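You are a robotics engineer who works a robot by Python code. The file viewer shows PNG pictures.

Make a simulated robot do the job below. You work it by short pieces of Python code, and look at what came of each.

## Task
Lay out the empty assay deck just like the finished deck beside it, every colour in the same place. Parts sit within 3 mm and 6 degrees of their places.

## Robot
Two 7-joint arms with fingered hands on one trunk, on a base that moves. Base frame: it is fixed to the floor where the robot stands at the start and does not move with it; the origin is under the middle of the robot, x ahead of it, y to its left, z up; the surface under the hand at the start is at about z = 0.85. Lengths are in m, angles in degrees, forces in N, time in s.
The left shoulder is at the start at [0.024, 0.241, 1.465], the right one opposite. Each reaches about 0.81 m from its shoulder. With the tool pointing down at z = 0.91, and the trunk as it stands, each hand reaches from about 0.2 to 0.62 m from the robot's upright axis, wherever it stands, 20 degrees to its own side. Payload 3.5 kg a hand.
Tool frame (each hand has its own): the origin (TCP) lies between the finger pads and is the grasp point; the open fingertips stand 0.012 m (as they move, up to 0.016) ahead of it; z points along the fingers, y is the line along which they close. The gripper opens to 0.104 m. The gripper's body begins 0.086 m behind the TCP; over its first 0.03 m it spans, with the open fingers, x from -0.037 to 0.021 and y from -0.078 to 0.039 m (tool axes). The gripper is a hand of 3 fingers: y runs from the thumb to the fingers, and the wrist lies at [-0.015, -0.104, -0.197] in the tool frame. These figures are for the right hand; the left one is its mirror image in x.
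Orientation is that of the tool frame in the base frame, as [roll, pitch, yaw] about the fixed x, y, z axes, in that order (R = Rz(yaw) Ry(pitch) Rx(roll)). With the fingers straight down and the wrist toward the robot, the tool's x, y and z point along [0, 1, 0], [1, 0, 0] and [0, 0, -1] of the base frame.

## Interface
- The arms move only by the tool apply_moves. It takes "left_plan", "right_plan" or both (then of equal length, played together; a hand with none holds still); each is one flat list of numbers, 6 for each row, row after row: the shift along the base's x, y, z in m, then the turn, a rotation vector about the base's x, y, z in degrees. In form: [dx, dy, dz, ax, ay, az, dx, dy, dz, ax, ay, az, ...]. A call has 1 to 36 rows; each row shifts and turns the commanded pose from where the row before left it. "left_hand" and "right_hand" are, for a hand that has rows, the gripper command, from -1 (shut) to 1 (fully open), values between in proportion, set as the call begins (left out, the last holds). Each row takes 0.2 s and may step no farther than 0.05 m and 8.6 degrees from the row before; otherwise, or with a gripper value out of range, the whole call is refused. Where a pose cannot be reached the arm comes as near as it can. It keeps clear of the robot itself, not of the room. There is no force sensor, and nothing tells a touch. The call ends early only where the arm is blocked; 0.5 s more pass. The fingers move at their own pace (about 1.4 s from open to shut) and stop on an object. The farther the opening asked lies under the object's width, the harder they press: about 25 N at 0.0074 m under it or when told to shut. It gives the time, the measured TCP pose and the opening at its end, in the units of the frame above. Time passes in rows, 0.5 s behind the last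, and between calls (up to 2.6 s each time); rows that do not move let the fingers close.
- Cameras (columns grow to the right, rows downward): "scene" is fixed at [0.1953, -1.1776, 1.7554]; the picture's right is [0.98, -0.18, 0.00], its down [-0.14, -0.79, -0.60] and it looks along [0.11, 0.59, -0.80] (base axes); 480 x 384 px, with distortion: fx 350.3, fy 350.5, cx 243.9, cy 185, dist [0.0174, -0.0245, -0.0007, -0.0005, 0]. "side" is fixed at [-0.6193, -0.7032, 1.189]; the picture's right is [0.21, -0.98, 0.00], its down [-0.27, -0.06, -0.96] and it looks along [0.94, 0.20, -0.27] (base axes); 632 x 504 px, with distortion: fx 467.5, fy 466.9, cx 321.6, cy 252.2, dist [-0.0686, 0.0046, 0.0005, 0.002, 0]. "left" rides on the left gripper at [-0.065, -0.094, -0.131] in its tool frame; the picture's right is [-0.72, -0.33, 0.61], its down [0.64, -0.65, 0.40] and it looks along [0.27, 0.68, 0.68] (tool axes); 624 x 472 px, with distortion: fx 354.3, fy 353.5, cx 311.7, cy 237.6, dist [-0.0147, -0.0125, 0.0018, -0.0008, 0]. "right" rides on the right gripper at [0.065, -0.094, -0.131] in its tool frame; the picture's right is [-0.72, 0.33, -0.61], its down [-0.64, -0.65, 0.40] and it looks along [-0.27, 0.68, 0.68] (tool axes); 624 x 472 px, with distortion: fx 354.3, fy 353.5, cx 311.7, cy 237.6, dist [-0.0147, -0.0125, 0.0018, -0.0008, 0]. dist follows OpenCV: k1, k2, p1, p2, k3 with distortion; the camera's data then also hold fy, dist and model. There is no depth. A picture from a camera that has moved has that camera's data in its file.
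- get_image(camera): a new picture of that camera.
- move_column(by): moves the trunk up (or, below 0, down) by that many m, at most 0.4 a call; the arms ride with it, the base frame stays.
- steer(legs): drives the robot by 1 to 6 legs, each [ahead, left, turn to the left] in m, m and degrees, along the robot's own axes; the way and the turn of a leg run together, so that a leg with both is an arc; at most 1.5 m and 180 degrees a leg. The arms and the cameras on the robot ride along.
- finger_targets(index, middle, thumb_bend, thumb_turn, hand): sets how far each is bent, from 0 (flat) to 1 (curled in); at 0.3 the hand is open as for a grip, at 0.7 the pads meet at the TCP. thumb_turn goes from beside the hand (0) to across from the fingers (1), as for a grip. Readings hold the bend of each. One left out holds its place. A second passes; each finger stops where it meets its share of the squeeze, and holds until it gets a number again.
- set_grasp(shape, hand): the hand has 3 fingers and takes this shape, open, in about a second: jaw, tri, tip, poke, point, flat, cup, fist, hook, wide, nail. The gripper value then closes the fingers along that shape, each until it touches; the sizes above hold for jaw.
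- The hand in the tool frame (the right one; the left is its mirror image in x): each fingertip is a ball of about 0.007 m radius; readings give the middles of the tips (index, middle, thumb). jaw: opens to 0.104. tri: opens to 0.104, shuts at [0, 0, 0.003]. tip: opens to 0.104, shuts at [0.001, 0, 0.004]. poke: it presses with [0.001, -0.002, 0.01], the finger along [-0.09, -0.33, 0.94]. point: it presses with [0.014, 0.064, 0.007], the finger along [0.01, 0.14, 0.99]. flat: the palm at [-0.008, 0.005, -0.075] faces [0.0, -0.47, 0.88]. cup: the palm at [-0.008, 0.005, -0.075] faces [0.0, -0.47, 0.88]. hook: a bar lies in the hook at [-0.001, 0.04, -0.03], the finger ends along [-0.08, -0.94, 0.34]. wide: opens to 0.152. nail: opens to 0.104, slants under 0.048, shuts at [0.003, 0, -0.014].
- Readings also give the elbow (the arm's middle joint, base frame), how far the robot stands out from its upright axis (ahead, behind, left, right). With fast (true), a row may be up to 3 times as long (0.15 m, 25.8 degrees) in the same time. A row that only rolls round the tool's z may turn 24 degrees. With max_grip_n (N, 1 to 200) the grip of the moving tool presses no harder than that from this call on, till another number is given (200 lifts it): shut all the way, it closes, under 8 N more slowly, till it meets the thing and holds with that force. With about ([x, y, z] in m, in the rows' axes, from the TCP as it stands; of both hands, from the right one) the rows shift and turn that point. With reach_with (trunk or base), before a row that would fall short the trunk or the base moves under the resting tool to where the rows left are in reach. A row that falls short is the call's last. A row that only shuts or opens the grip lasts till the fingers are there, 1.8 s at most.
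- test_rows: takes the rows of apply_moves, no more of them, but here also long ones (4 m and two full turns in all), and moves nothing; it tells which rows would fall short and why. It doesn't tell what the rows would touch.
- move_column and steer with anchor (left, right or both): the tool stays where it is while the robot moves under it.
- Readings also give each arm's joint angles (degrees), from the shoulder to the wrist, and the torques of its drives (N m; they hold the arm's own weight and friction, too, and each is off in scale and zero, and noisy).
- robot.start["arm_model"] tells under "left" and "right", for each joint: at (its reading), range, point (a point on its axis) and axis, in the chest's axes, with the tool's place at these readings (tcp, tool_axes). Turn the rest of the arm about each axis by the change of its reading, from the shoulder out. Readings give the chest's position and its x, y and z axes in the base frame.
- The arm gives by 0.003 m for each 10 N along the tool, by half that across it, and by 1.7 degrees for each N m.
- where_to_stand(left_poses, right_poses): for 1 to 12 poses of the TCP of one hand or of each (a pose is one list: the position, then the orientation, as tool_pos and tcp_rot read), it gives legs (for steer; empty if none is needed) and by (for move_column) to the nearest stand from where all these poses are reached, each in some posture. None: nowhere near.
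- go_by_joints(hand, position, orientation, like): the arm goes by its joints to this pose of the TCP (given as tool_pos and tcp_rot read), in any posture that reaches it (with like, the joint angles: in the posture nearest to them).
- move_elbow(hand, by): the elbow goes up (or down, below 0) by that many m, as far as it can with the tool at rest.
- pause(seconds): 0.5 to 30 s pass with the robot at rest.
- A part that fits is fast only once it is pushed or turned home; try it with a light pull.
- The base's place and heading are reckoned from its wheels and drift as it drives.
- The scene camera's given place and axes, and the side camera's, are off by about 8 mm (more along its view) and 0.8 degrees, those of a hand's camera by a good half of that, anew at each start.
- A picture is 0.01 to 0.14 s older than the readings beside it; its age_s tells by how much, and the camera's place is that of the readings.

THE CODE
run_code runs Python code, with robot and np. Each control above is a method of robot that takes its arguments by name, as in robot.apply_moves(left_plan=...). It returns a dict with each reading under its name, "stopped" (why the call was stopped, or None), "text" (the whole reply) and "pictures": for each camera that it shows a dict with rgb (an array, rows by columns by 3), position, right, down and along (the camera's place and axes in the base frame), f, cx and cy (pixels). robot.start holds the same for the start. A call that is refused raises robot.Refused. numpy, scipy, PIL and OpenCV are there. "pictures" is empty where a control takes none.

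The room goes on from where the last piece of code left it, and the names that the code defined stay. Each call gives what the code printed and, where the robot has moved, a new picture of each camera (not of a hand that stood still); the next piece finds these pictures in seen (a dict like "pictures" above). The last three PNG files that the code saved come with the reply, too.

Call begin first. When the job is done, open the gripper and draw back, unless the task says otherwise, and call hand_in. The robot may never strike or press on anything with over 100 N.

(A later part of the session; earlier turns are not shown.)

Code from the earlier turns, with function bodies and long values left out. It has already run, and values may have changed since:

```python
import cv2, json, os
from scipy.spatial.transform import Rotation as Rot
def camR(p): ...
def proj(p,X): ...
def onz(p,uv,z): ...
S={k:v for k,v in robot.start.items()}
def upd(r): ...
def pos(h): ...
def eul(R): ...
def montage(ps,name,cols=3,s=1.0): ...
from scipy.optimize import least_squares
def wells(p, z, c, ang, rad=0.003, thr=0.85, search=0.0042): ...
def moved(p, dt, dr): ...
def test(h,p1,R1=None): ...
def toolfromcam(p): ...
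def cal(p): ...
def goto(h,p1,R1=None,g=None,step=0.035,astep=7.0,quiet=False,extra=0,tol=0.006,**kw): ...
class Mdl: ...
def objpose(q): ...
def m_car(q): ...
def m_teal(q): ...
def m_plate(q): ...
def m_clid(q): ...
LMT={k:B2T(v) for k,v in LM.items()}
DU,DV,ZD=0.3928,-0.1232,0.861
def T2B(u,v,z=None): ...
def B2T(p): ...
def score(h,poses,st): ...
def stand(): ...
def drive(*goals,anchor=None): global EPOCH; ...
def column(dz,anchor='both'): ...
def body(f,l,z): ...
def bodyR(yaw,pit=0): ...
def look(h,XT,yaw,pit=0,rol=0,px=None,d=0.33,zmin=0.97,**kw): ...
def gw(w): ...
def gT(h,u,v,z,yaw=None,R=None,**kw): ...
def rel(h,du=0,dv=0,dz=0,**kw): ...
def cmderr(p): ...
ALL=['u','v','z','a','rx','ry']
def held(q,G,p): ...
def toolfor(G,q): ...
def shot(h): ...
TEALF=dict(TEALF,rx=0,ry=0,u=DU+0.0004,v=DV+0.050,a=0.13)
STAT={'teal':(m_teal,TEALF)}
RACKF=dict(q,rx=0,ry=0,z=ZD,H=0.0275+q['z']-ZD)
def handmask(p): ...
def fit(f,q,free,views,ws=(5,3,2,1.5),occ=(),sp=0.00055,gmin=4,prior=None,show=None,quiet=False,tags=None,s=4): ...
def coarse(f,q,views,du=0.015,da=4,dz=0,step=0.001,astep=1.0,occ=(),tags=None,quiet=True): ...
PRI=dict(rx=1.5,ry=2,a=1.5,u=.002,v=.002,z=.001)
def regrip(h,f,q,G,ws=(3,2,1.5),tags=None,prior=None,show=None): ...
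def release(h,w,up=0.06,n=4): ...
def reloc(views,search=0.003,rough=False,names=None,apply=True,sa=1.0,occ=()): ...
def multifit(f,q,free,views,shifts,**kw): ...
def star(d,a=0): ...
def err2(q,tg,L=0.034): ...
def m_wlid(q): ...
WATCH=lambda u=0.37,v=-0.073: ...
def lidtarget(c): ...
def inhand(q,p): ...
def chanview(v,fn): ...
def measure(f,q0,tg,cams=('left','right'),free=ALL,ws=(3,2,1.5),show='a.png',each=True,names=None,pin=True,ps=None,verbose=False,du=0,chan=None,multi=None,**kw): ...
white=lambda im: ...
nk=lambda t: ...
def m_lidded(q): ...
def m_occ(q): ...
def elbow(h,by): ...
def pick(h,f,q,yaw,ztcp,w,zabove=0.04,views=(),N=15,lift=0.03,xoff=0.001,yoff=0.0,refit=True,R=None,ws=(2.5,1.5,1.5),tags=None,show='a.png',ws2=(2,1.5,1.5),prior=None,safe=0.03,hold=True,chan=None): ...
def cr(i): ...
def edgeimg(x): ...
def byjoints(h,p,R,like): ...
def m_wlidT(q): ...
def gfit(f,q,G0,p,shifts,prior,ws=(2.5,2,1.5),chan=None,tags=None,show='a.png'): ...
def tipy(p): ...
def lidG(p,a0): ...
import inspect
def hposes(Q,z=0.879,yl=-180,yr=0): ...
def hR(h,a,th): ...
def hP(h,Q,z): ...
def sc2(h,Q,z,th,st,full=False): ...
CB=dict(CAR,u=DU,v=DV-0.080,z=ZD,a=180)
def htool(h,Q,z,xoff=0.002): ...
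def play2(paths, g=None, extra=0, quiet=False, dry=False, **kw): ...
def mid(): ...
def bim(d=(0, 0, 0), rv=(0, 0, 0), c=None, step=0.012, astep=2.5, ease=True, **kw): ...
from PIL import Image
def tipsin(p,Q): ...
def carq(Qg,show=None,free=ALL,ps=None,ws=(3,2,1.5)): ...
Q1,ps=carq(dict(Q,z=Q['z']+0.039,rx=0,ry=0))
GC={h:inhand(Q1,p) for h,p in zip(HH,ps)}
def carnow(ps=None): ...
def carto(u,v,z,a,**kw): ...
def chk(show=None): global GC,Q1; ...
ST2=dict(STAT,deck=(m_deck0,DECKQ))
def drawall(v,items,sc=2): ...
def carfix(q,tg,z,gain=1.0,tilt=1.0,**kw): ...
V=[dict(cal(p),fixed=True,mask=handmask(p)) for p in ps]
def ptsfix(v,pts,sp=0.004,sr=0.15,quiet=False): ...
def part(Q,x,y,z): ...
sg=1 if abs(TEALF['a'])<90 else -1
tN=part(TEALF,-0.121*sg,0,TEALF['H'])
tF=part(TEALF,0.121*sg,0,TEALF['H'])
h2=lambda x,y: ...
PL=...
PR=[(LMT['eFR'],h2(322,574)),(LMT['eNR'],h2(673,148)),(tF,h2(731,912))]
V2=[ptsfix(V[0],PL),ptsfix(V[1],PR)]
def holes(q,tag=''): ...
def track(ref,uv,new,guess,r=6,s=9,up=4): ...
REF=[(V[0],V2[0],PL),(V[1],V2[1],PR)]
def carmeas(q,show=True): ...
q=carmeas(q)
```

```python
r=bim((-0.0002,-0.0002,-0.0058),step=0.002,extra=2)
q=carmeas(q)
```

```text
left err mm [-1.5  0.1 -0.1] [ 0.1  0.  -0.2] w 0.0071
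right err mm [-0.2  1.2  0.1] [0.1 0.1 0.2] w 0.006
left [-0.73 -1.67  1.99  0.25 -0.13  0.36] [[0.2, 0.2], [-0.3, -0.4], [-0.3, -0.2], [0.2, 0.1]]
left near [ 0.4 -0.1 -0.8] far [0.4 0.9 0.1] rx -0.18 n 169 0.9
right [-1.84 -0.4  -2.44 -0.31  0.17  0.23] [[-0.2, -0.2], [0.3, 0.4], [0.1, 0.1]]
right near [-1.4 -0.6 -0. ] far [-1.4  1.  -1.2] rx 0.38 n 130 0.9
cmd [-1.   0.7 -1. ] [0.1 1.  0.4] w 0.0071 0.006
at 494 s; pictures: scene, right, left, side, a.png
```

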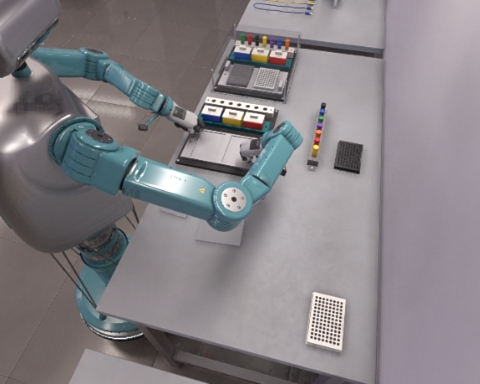

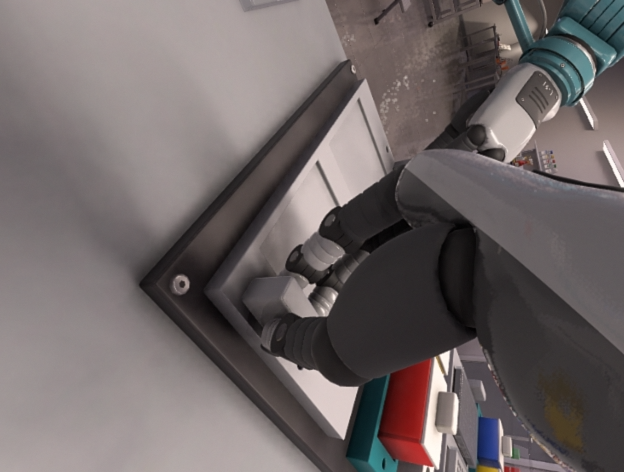

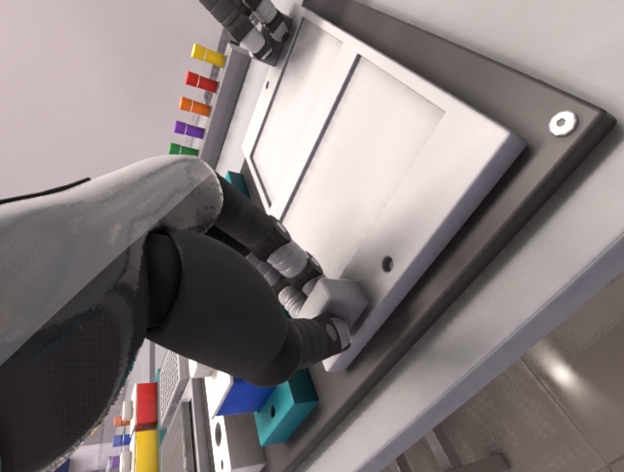

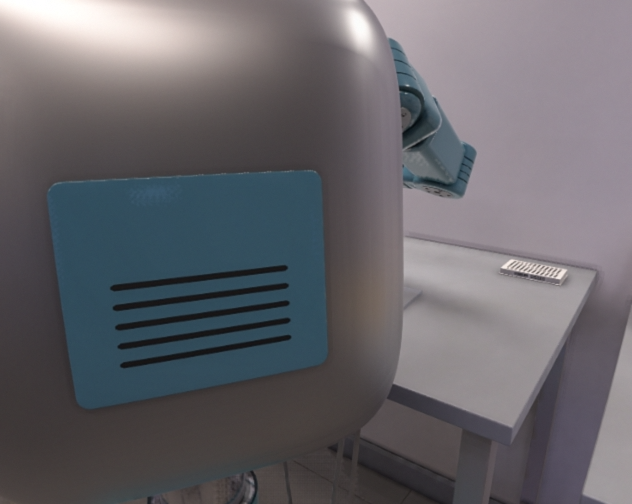

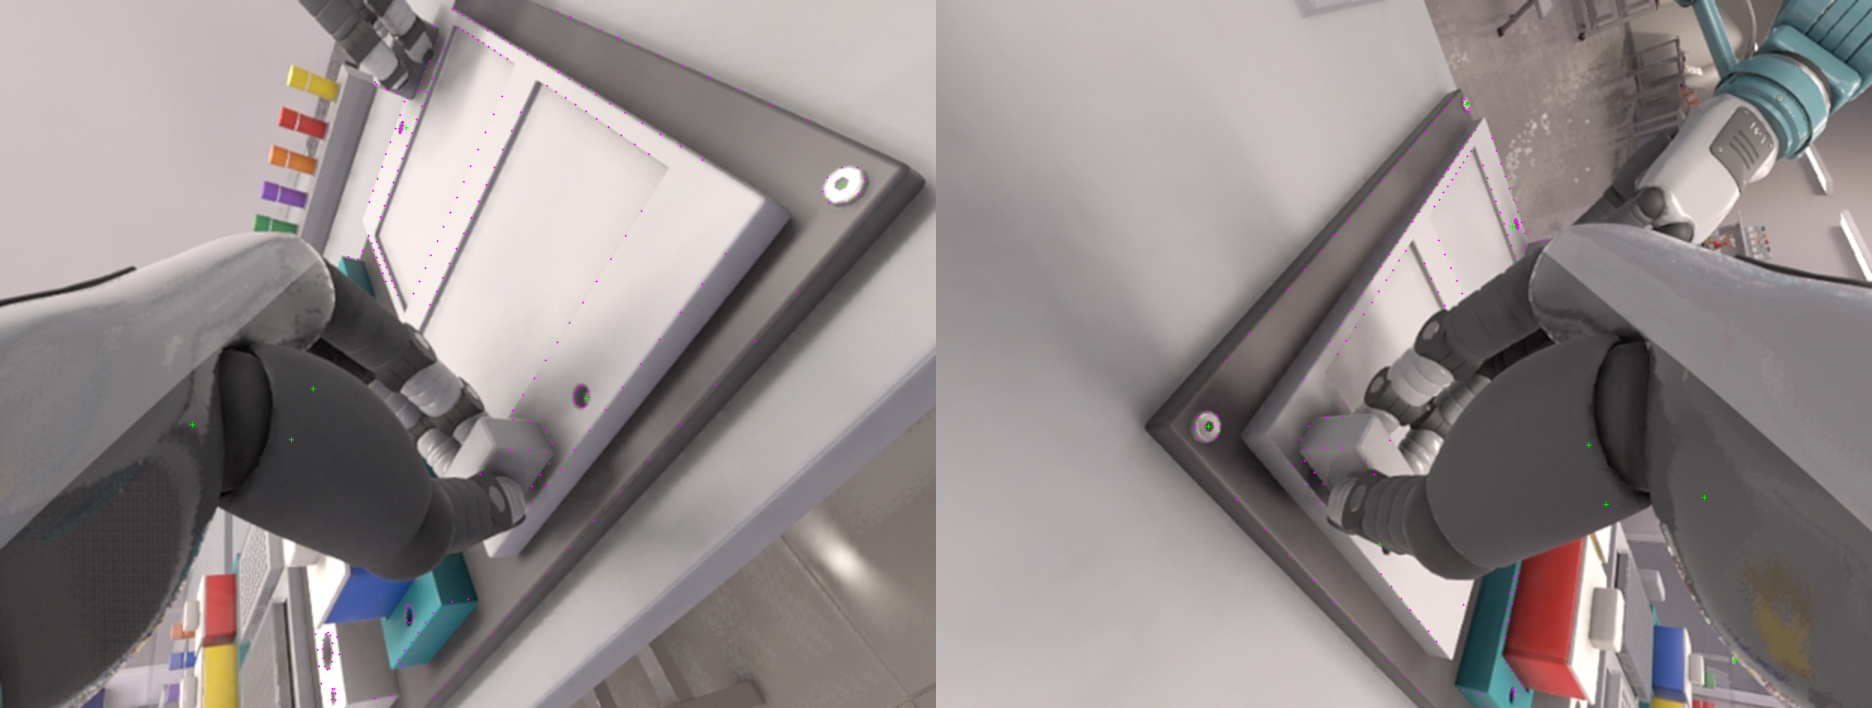

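```python
r=bim((0,0,-0.0006),step=0.002,extra=1)
r=upd(robot.apply_moves(left_plan=[0.]*30,right_plan=[0.]*30,left_hand=gw(0.036),right_hand=gw(0.036)))
r=bim((0,0,0.03),step=0.006)
r=bim((0,0,0.08),step=0.02)
print(S['left_joint angles'],S['right_joint angles'])
print(test('right',body(0.42,-0.24,1.03),bodyR(60,0)),test('left',body(0.42,0.20,1.06),bodyR(-40,0)))
print(B2T(body(0.42,-0.24,1.03)),B2T(body(0.42,0.20,1.06)))
```

```text
left err mm [-1.4  0.4 -0. ] [ 0.1  0.  -0.1] w 0.0071
right err mm [-0.2  1.1  0.6] [0.2 0.1 0.1] w 0.006
left err mm [-1.4  1.1 -0.4] [ 0.1  0.  -0.1] w 0.0355
right err mm [-0.2  0.9  1.1] [-0.  -0.1  0.2] w 0.0374
left err mm [-1.8 -0.  -0.6] [ 0.1  0.  -0.1] w 0.0355
right err mm [ 1.4 -0.1  0.4] [-0.  -0.1  0.2] w 0.0374
[75.7, 13.5, -75.8, 116.5, 35.6, -86.0, 26.2] [66.6, 56.9, -49.2, 84.9, 111.6, -87.7, -104.8]
every row is in reach every row is in reach
[ 0.42286311 -0.28438502  1.03      ] [ 0.04154743 -0.06484378  1.06      ]
at 500 s; pictures: scene, right, left, side
```

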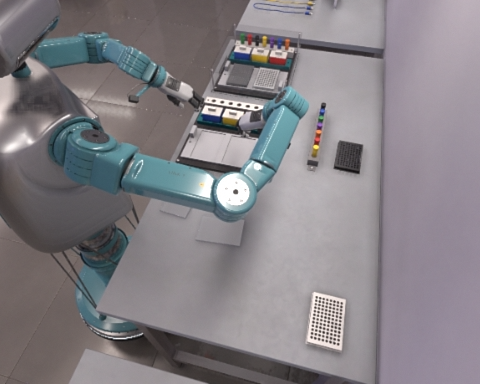

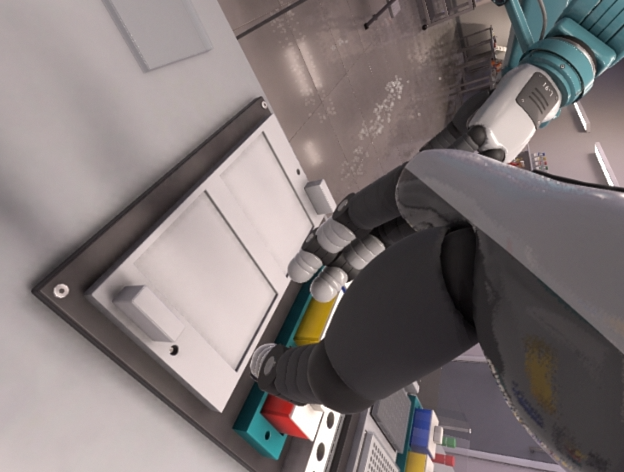

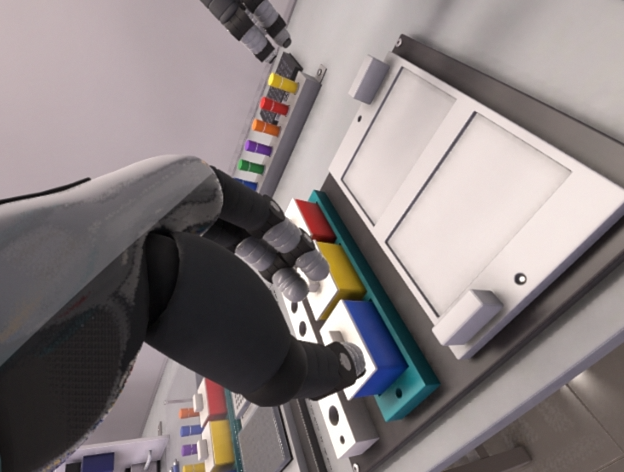

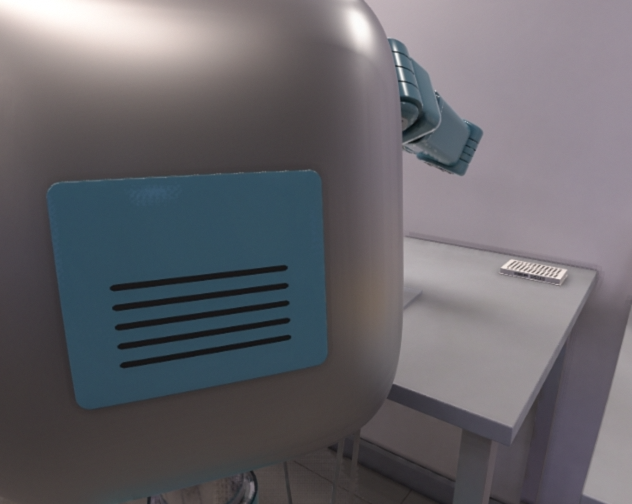

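```python
r=goto('left',body(0.42,0.20,1.06),bodyR(-40,0))
r=goto('right',body(0.42,-0.24,1.03),bodyR(40,0))
for st in[(0.01,v,hd,-0.25) for v in(-0.55,-0.62,-0.68) for hd in(25,35,45,55)]:
    print(st,score('right',[((0.79,-0.68,0.865),0),((0.76,-0.68,0.95),0)],st))
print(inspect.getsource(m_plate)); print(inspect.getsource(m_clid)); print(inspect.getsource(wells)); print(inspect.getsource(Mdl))
```

```text
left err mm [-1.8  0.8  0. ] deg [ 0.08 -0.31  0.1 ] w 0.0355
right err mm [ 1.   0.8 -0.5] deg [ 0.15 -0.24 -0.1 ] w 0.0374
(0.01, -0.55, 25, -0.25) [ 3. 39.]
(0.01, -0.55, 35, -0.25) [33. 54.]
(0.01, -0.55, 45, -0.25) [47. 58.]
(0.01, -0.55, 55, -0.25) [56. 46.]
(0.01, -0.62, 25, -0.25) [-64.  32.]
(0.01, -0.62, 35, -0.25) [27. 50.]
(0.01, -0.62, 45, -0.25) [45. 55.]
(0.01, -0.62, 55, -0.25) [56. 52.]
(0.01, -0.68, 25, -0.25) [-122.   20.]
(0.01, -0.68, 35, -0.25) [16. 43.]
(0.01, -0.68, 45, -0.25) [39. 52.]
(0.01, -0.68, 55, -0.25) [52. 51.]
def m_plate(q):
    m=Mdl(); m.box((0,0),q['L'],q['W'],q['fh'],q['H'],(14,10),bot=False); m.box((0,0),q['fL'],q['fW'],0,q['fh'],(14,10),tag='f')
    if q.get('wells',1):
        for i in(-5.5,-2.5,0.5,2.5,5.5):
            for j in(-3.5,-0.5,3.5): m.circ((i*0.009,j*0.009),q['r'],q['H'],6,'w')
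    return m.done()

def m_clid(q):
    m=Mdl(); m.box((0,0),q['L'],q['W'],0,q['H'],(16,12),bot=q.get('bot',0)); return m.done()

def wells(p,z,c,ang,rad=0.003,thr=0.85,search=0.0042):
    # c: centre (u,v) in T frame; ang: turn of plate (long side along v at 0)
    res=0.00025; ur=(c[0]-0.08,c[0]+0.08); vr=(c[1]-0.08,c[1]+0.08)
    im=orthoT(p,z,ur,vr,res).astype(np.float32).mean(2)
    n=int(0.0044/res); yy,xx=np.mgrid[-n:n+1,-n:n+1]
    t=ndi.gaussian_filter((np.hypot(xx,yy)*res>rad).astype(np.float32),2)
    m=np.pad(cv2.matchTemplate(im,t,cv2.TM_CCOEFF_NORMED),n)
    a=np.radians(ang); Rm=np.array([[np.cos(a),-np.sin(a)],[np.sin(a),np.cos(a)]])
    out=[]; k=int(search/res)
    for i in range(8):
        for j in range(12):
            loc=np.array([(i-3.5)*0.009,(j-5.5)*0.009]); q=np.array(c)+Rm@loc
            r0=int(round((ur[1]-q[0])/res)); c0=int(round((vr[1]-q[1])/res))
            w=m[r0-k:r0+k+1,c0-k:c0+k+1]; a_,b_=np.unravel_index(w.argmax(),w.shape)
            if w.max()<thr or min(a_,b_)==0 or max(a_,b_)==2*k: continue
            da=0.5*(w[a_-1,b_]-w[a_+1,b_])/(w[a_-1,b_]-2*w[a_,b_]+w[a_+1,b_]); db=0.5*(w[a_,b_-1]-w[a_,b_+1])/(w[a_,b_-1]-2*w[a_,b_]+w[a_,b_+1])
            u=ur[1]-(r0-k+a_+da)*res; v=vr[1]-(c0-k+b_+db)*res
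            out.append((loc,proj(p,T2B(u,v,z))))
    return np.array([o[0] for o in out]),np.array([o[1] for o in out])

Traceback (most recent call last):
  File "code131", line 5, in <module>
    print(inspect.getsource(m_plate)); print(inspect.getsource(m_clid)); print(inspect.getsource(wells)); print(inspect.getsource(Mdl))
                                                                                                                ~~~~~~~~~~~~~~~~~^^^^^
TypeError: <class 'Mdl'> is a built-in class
at 505 s; pictures: scene, right, left, side
```

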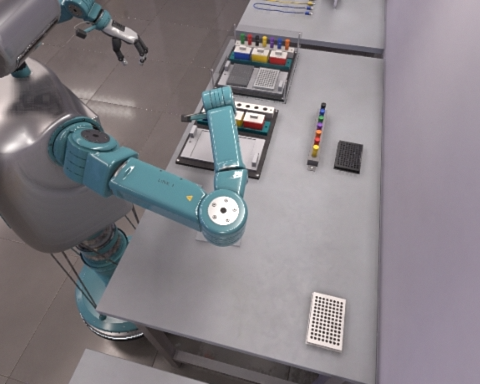

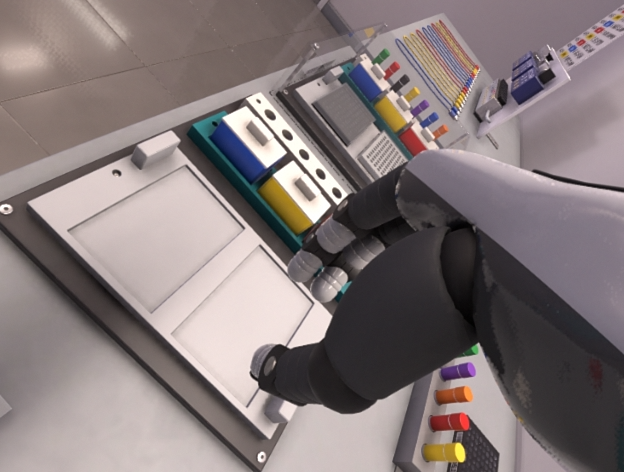

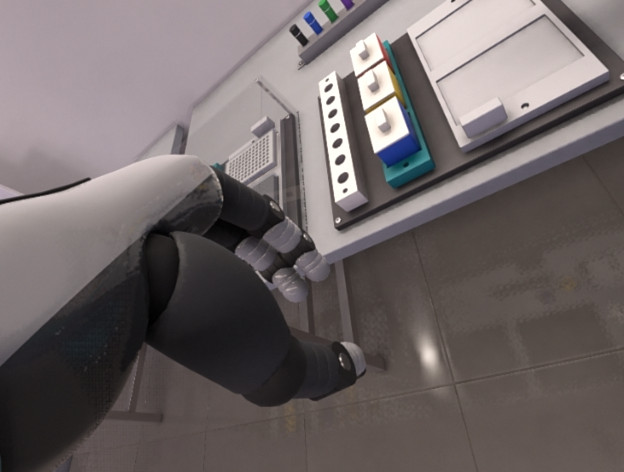

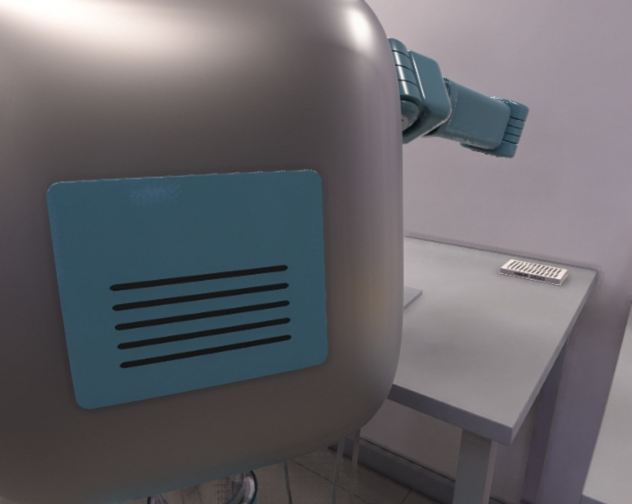

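```python
PINS={k:LMT.pop(k) for k in('pN3','pF3') if k in LMT}
CB={k:v for k,v in CB.items() if not k.startswith('_')}
pl=shot('left'); pr=shot('right')
STAT['car']=(m_car,CB)
reloc([pl,pr],rough=True)
STAT.pop('car')
q=measure(m_car,dict(CB,rx=0,ry=0),CB,ps=[pl,pr],free=['u','v','z','a'],verbose=True)
CARF=dict(CB,u=0.5*(q['u']+CB['u']),v=0.5*(q['v']+CB['v'])); STAT['car']=(m_car,CARF)
```

```text
rough -0.003 0.0015 0.5
reloc [-0.38 -0.51  0.05] +- [0.44 0.43 0.03] 0eNL:0.4 1eFR:1.0 edges 708 0.23 e [-0.7  0.1 -0.5  0.7 -0.1 -0.7]
pin left [ 0.45  0.44 -0.05 -0.06  0.02 -0.02] eNL:0.2 edges 236 0.25
pin right [-0.25  0.6   1.26 -0.    0.04 -0.01] eFR:0.6 edges 142 0.25
  left n166 0.93 off mm: du 0.47 dv 0.24 dz -0.58  da 0.20 rx 0.00 ry 0.00
  right n208 0.91 off mm: du -0.02 dv 0.76 dz -0.60  da 0.18 rx 0.00 ry 0.00
fit n375 0.92 off mm: du 0.17 dv 0.50 dz -0.51  da 0.18 rx 0.00 ry 0.00
at 505 s; pictures: a.png
```

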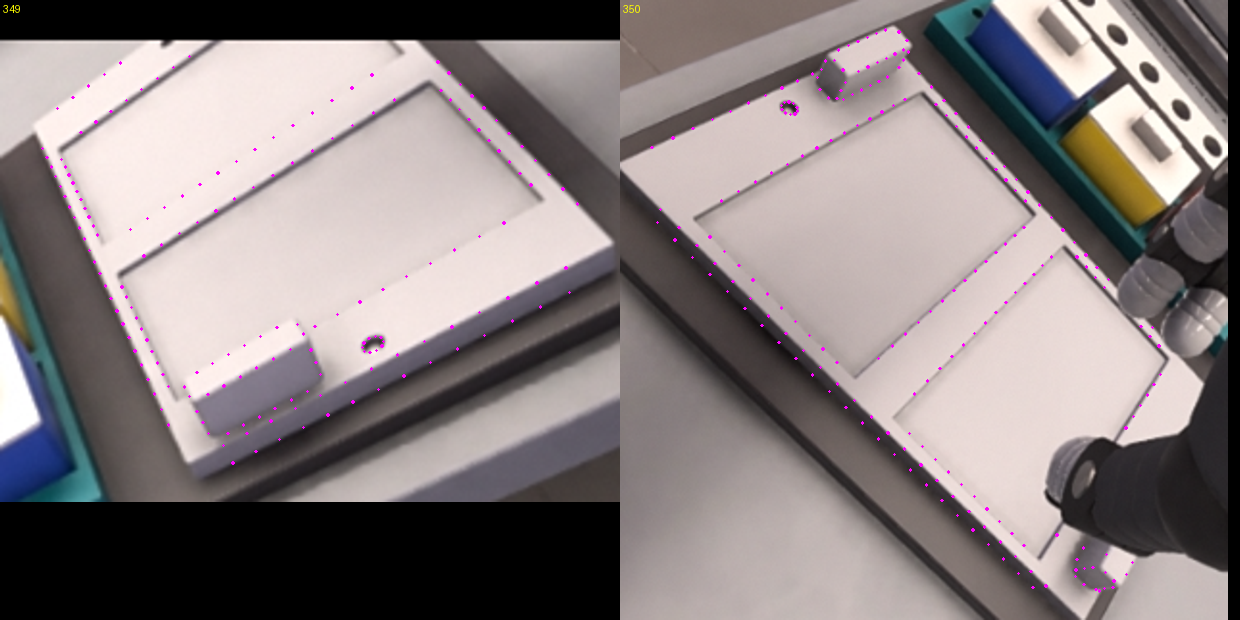

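```python
u,v,hd,_=stand(); drive((0.008,-0.55,42))
r=gT('right',0.55,-0.55,1.02,30,g=1)
WV=[]
for yw,px,d in[(25,(150,200),0.24),(0,(170,200),0.26)]:
    p=look('right',(0.79,-0.68,0.86),yw,0,0,px=px,d=d,zmin=0.92)
    if p is not None: WV.append(p); print(B2T(pos('right')),S['right_joint angles'])
montage(WV,'a.png',cols=2)
```

```text
stand [ 8.0000e-03 -5.5300e-01  4.1518e+01 -2.5000e-01] 
right err mm [ 0.8 -1.6  0.5] deg [ 0.32 -0.16 -0.08] w 0.0973
[ 0.79501942 -0.78111805  0.9285    ] [50.0, 86.9, -58.4, 63.6, 102.8, -39.0, -13.1]
[ 0.73429238 -0.7667435   0.9403    ] [48.7, 100.0, -63.3, 95.9, 62.3, -42.5, 58.1]
at 515 s; pictures: scene, right, left, side, a.png
```

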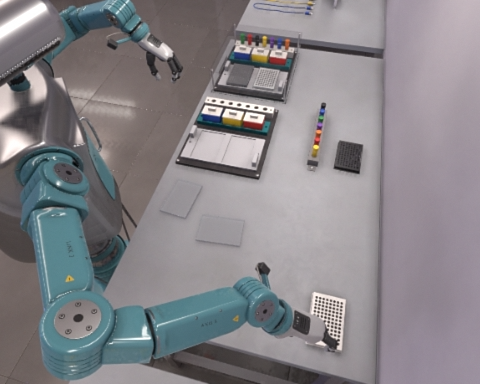

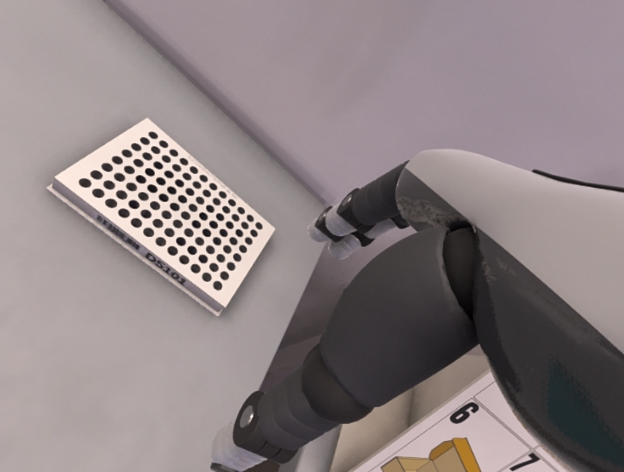

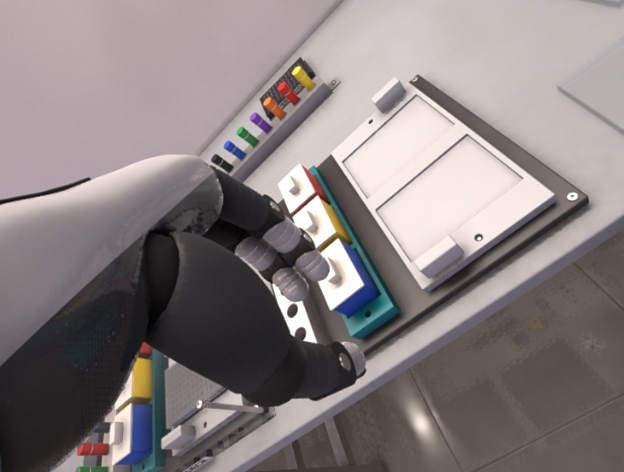

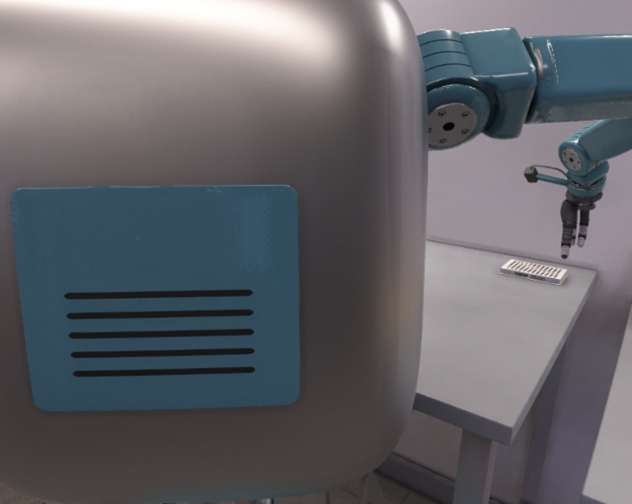

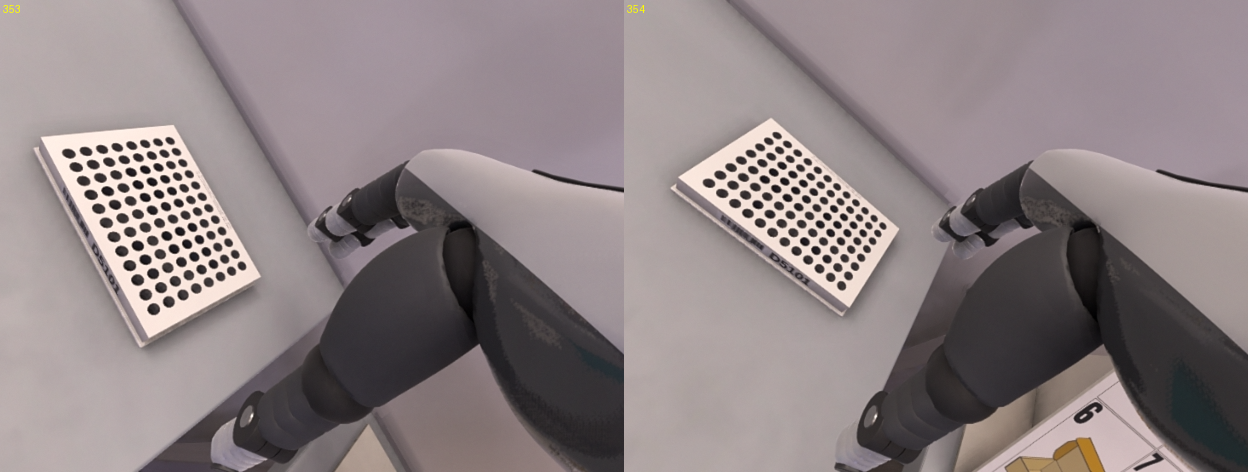

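```python
reloc([shot('left')],rough=True)
r=gT('right',0.745,-0.70,0.97,0,extra=1); WV.append(shot('right'))
c=[B2T(onz(cal(WV[1]),uv,0.8635)) for uv in[(53,178),(148,118),(275,229),(226,307)]]; print(np.round(c,4)); cc=np.mean(c,0)
d=(c[0]+c[1]-c[2]-c[3]); a0=np.degrees(np.arctan2(d[1],d[0])); print(cc,a0)
PL0=dict(u=cc[0],v=cc[1],z=0.849,a=a0,L=0.125,W=0.083,H=0.0144,fL=0.1278,fW=0.0855,fh=0.0025,r=0.0032,rx=0,ry=0)
def m_plate(q):
    m=Mdl(); m.box((0,0),q['L'],q['W'],q['fh'],q['H'],(14,10),bot=False); m.box((0,0),q['fL'],q['fW'],0,q['fh'],(14,10),tag='f')
    if q.get('wells',1):
        for i in(-5.5,-3.5,-0.5,0.5,3.5,5.5):
            for j in(-3.5,-1.5,1.5,3.5): m.circ((i*0.009,j*0.009),q['r'],q['H'],6,'w')
    return m.done()
q=coarse(m_plate,PL0,WV,0.004,2,step=0.001,astep=0.5)
q=fit(m_plate,q,['u','v','z','a','r'],WV,ws=(2.5,1.5,1.5),tags=lambda s:s.startswith('w'))
q=fit(m_plate,q,['u','v','a','L','W','H','fL','fW','fh','r'],WV,ws=(3,2,1.5),show='a.png')
```

```text
rough 0.0015 -0.003 0.0
reloc [-0.63 -0.39 -0.33] +- [0.62 0.61 0.04] 0cNR:0.2 0eNR:0.6 edges 313 0.23 e [ 0.   0.  -0.5]
right err mm [0.2 0.4 0.9] deg [ 0.07 -0.35  0.25] w 0.0973
[[ 0.7581 -0.6265  0.8635]
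 [ 0.8407 -0.6267  0.8635]
 [ 0.8401 -0.7499  0.8635]
 [ 0.7596 -0.7504  0.8635]]
[ 0.79960154 -0.68836503  0.8635    ] 90.22401828940062
Traceback (most recent call last):
  File "code134", line 13, in <module>
    q=fit(m_plate,q,['u','v','z','a','r'],WV,ws=(2.5,1.5,1.5),tags=lambda s:s.startswith('w'))
  File "code49", line 60, in fit
    if tags is not None: vis&=tags(m.tag)
                              ~~~~^^^^^^^
  File "code134", line 13, in <lambda>
    q=fit(m_plate,q,['u','v','z','a','r'],WV,ws=(2.5,1.5,1.5),tags=lambda s:s.startswith('w'))
                                                                            ^^^^^^^^^^^^
AttributeError: 'numpy.ndarray' object has no attribute 'startswith'
at 521 s; pictures: scene, right, side
```

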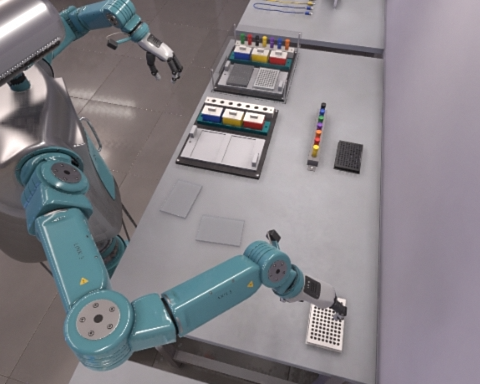

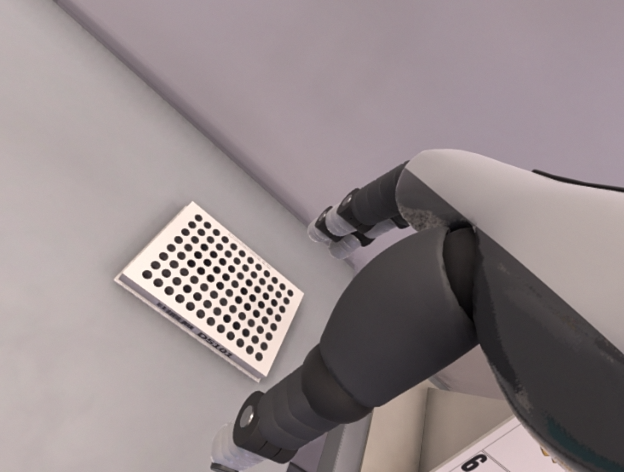

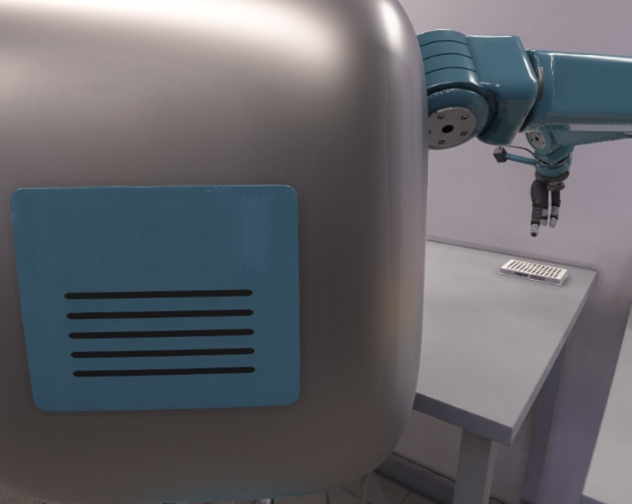

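```python
tw=lambda T: np.array([s.startswith('w') for s in T]); nfb=lambda T: np.array([s!='fb' for s in T])
print(set(m_plate(PL0).tag))
q=fit(m_plate,q,['u','v','z','a','r'],WV,ws=(2.5,1.5,1.5),tags=tw)
q=fit(m_plate,dict(q,L=0.1238,W=0.0815),['u','v','a','L','W','fL','fW','fh','r'],WV,ws=(3,2,1.5),show='a.png',tags=nfb)
```

```text
{np.str_('t'), np.str_('ft'), np.str_('fb'), np.str_('w')}
u=799.44(0.32) v=-687.55(0.32) z=849.19(0.33) a=90.10(0.03) r=3.08(0.01) | n=432/432 in=1.00 med=0.07 emax=0.4
u=799.44(0.32) v=-687.56(0.32) a=90.09(0.02) L=123.64(0.09) W=81.36(0.07) fL=127.69(0.14) fW=85.18(0.37) fh=1.82(0.47) r=3.08(0.01) | n=636/638 in=0.99 med=0.07 emax=0.4
at 521 s; pictures: a.png
```

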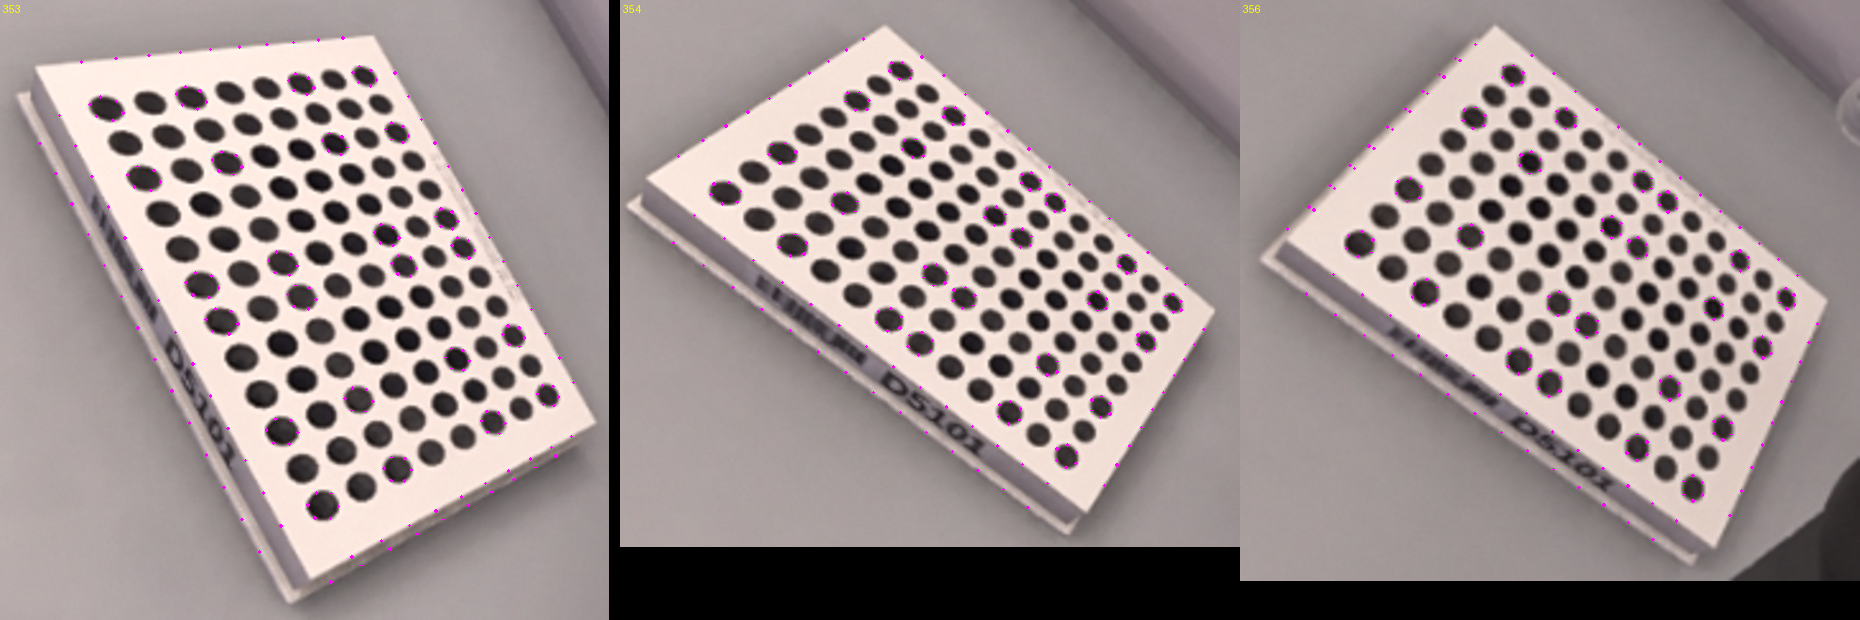

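```python
PL0={k:v for k,v in dict(q,fh=0.0022,fW=0.0854).items() if not k.startswith('_')}
print(S['right_fingertips'],S['right_grip_width'])
res=pick('right',m_plate,PL0,-90,0.8640,0.104,zabove=0.03,N=12,xoff=0.008,refit=True,hold=False,tags=nfb,lift=0.03)
if res:
    q,G=res; p=shot('right'); tp,tR=toolfromcam(p); t,R=objpose(held(q,G,p)); print('tips in plate frame',np.round(R.inv().apply(tp+tR.apply(p['tips'])-t)*1000,1).tolist())
```

```text
[[0.0064, 0.0566, 0.0032], [-0.0102, 0.0584, 0.0038], [-0.0004, -0.0596, 0.0012]] 0.0973
u=799.09(0.55) v=-687.00(0.55) a=89.98(0.04) | n=147/147 in=1.00 med=0.11 emax=0.5
cmd err [ 0.5  1.1 -0.9] [-1.1 -0.9  0.7] w 0.0973
shut 0.0827 [[0.0054, 0.0485, 0.0056], [-0.0108, 0.0466, 0.0028], [0.0012, -0.0457, 0.0047]]
lifted w 0.0824 centre 0.0004
G [-9.1 -0.5 14.7] [-179.28, -0.55, 1.14] n 134 0.96
tips in plate frame [[15.9, -47.6, 9.6], [-2.3, -44.9, 11.4], [8.0, 45.1, 10.6]]
at 531 s; pictures: scene, right, side, a.png, b.png
```

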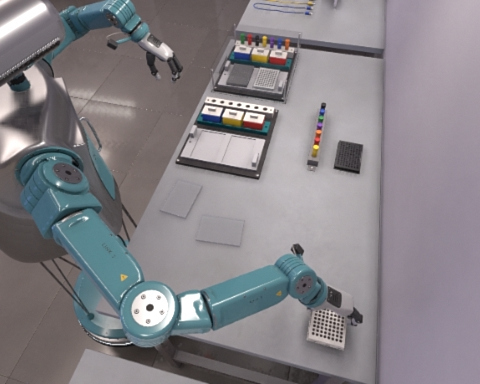

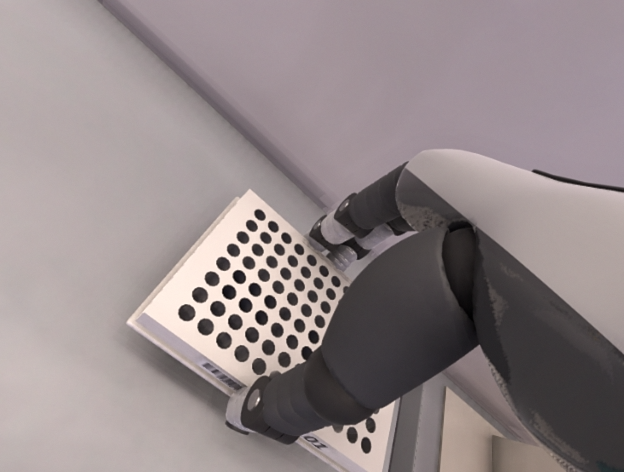

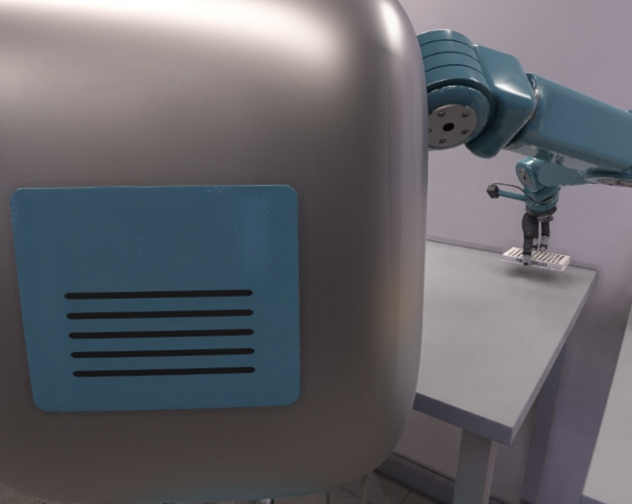

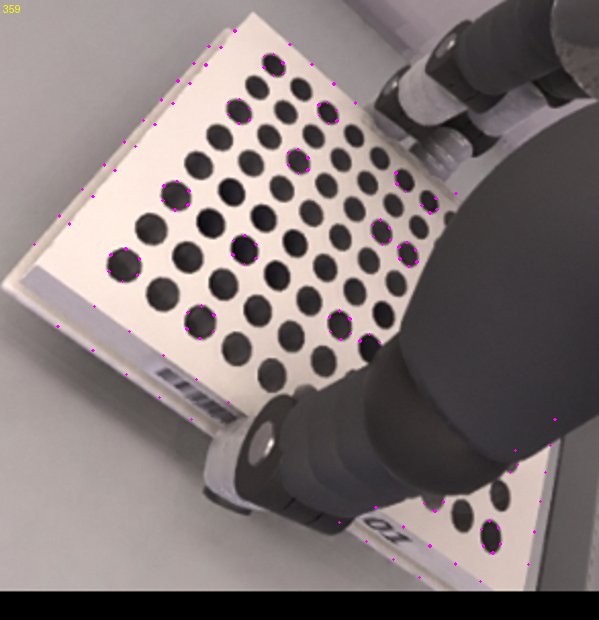

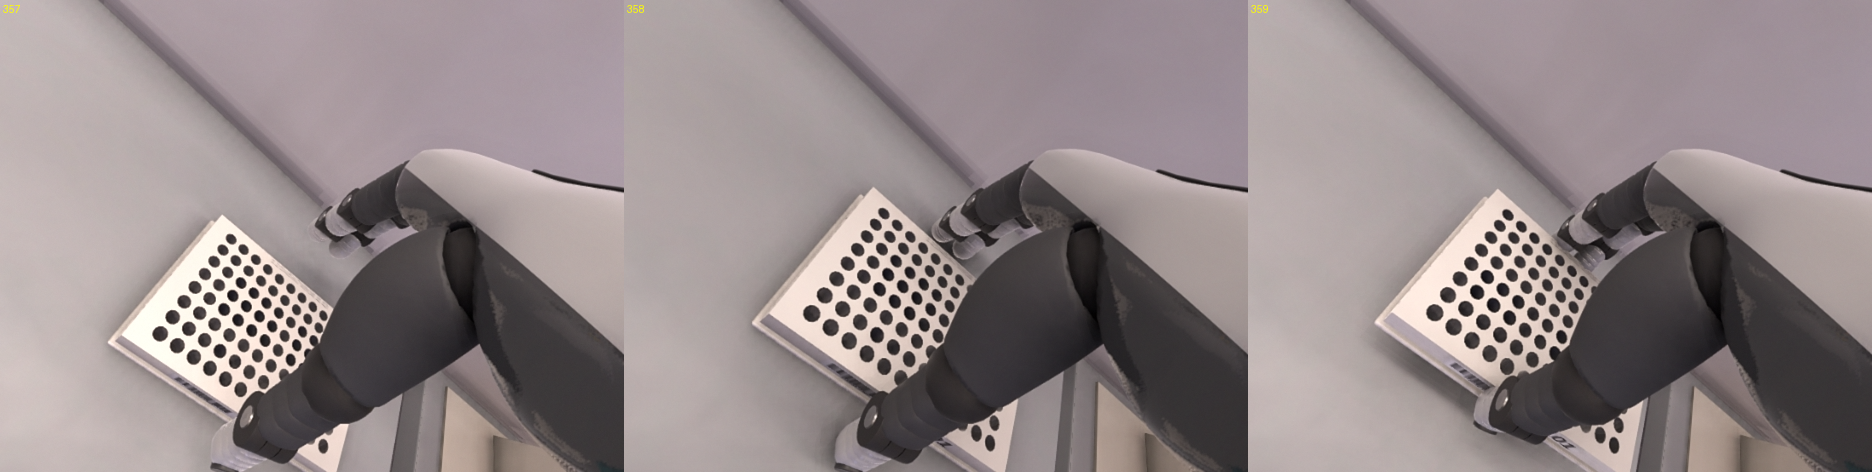

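```python
GP=G; rel('right',dz=0.05,step=0.015,quiet=True)
r=goto('right',body(0.43,-0.22,0.955),bodyR(-10,0),step=0.02,astep=4)
r=goto('left',body(0.42,0.16,1.10),bodyR(-35,-10))
drive((0.008,-0.55,10),(0.003,-0.07,10))
column(-0.17)
pl=look('left',(0.43,-0.19,0.87),-35,10,0,px=(460,190),d=0.42,zmin=1.04)
pr=shot('right'); print(B2T(pos('left')),B2T(pos('right')))
reloc([v for v in(pl,pr) if v is not None],rough=True,occ=[(m_plate,held(q,G,pr))])
G=regrip('right',m_plate,q,G,tags=nfb)
```

```text
right err mm [-0.1  0.  -2.4] deg [-0.07 -0.21  0.1 ] w 0.0809
left err mm [-0.6 -1.3  2. ] deg [ 0.26 -0.18  0.1 ] w 0.0355
stand [ 0.012 -0.058  9.353 -0.253] 
stand [ 0.012 -0.058  9.353 -0.17 ] 
[ 0.40195032 -0.03570917  1.1031    ] [ 0.47170739 -0.20697564  0.9537    ]
rough 0.006 0.0 -0.5
reloc [ 0.6  -0.57  0.09] +- [0.43 0.43 0.03]  edges 355 0.18 e [-0.2 -0.6 -0.1  0.2  0.6  0.3]
G [-8.7  0.3 14.8] [-179.51, 1.41, 0.91] n 130 0.91
at 547 s; pictures: scene, right, left, side
```

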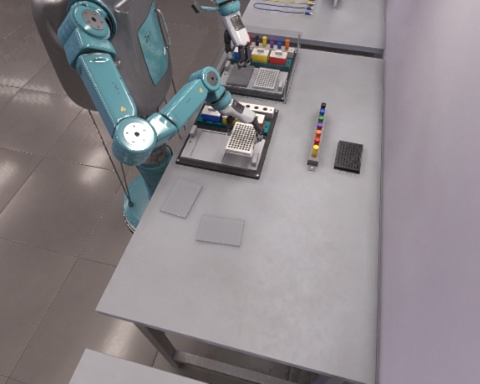

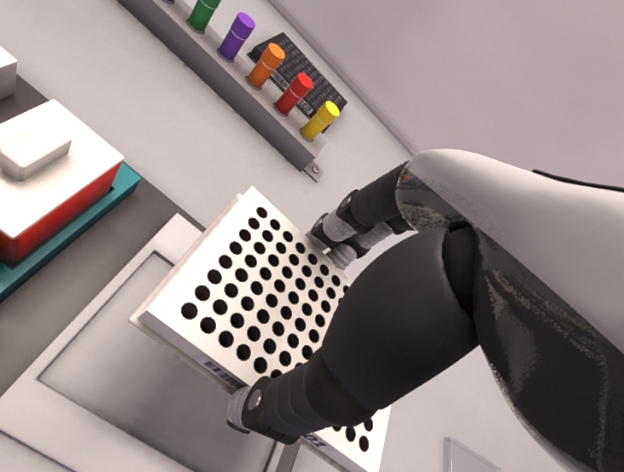

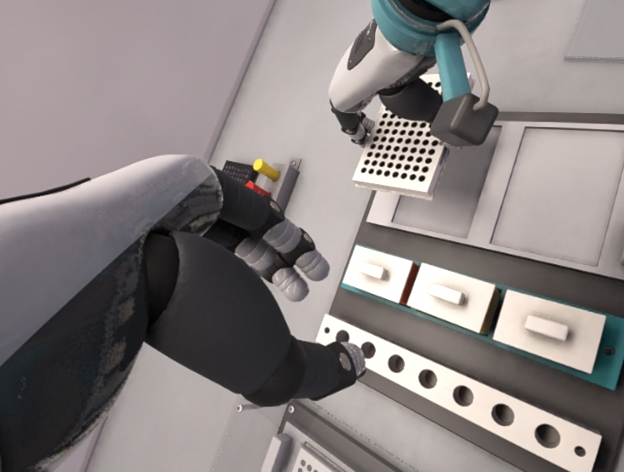

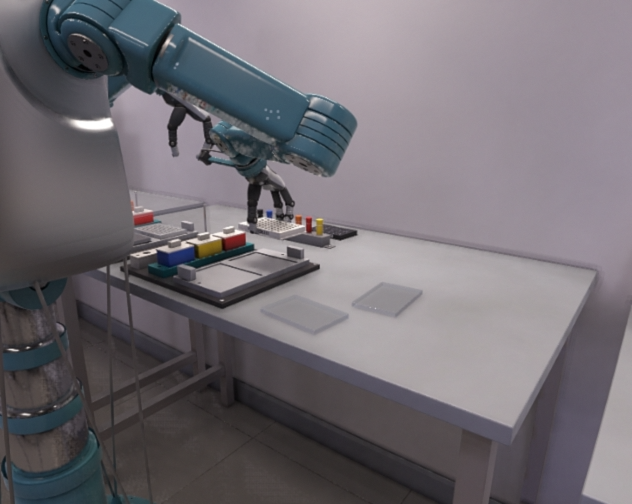

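```python
ZP=0.869
def platetarget(s): return dict(PL0,u=CARF['u']+s*0.055,v=CARF['v'],z=ZP,a=90.08,rx=0,ry=0)
TG=platetarget(1)
p,R=toolfor(G,dict(TG,z=0.92)); print(test('right',p,R)); r=goto('right',p,R,step=0.015,astep=3)
p,R=toolfor(G,dict(TG,z=0.881)); r=goto('right',p,R,step=0.008,extra=1)
PM=dict(prior=dict(PRI,u=0.003,v=0.003,z=0.002),ws=(2.5,1.5,1.5),each=True,multi=[{'u':a*0.0015,'v':b*0.0015} for a in(-1,0,1) for b in(-1,0,1)],tags=nfb)
ps=[shot('left'),shot('right')]; print(cmderr(ps[1]))
q=measure(m_plate,held(TG,G,ps[1]),TG,ps=ps,verbose=True,**PM)
```

```text
every row is in reach
right err mm [ 0.7 -0.3  2.6] deg [-0.22 -0.05 -0.02] w 0.0807
right err mm [ 2.3  0.6 -0.7] deg [-0.22 -0.05 -0.02] w 0.0807
(array([1.6, 1.4, 0.4]), array([ 0.01, -0.19,  0.04]))
pin left [-0.45 -0.91 -0.04  0.02 -0.01 -0.04]  edges 262 0.15
pin right [ 0.06  0.05  0.72 -0.04  0.05  0.08]  edges 57 0.3
  left n80 1.00 off mm: du 1.74 dv 1.41 dz 13.56  da -0.13 rx -0.25 ry -0.01
  right n130 0.93 off mm: du 1.94 dv 1.02 dz 12.63  da -0.05 rx -0.20 ry -0.09
fit n210 0.96 off mm: du 2.02 dv 1.12 dz 12.72  da -0.06 rx -0.22 ry -0.07
at 549 s; pictures: scene, right, side, a.png
```

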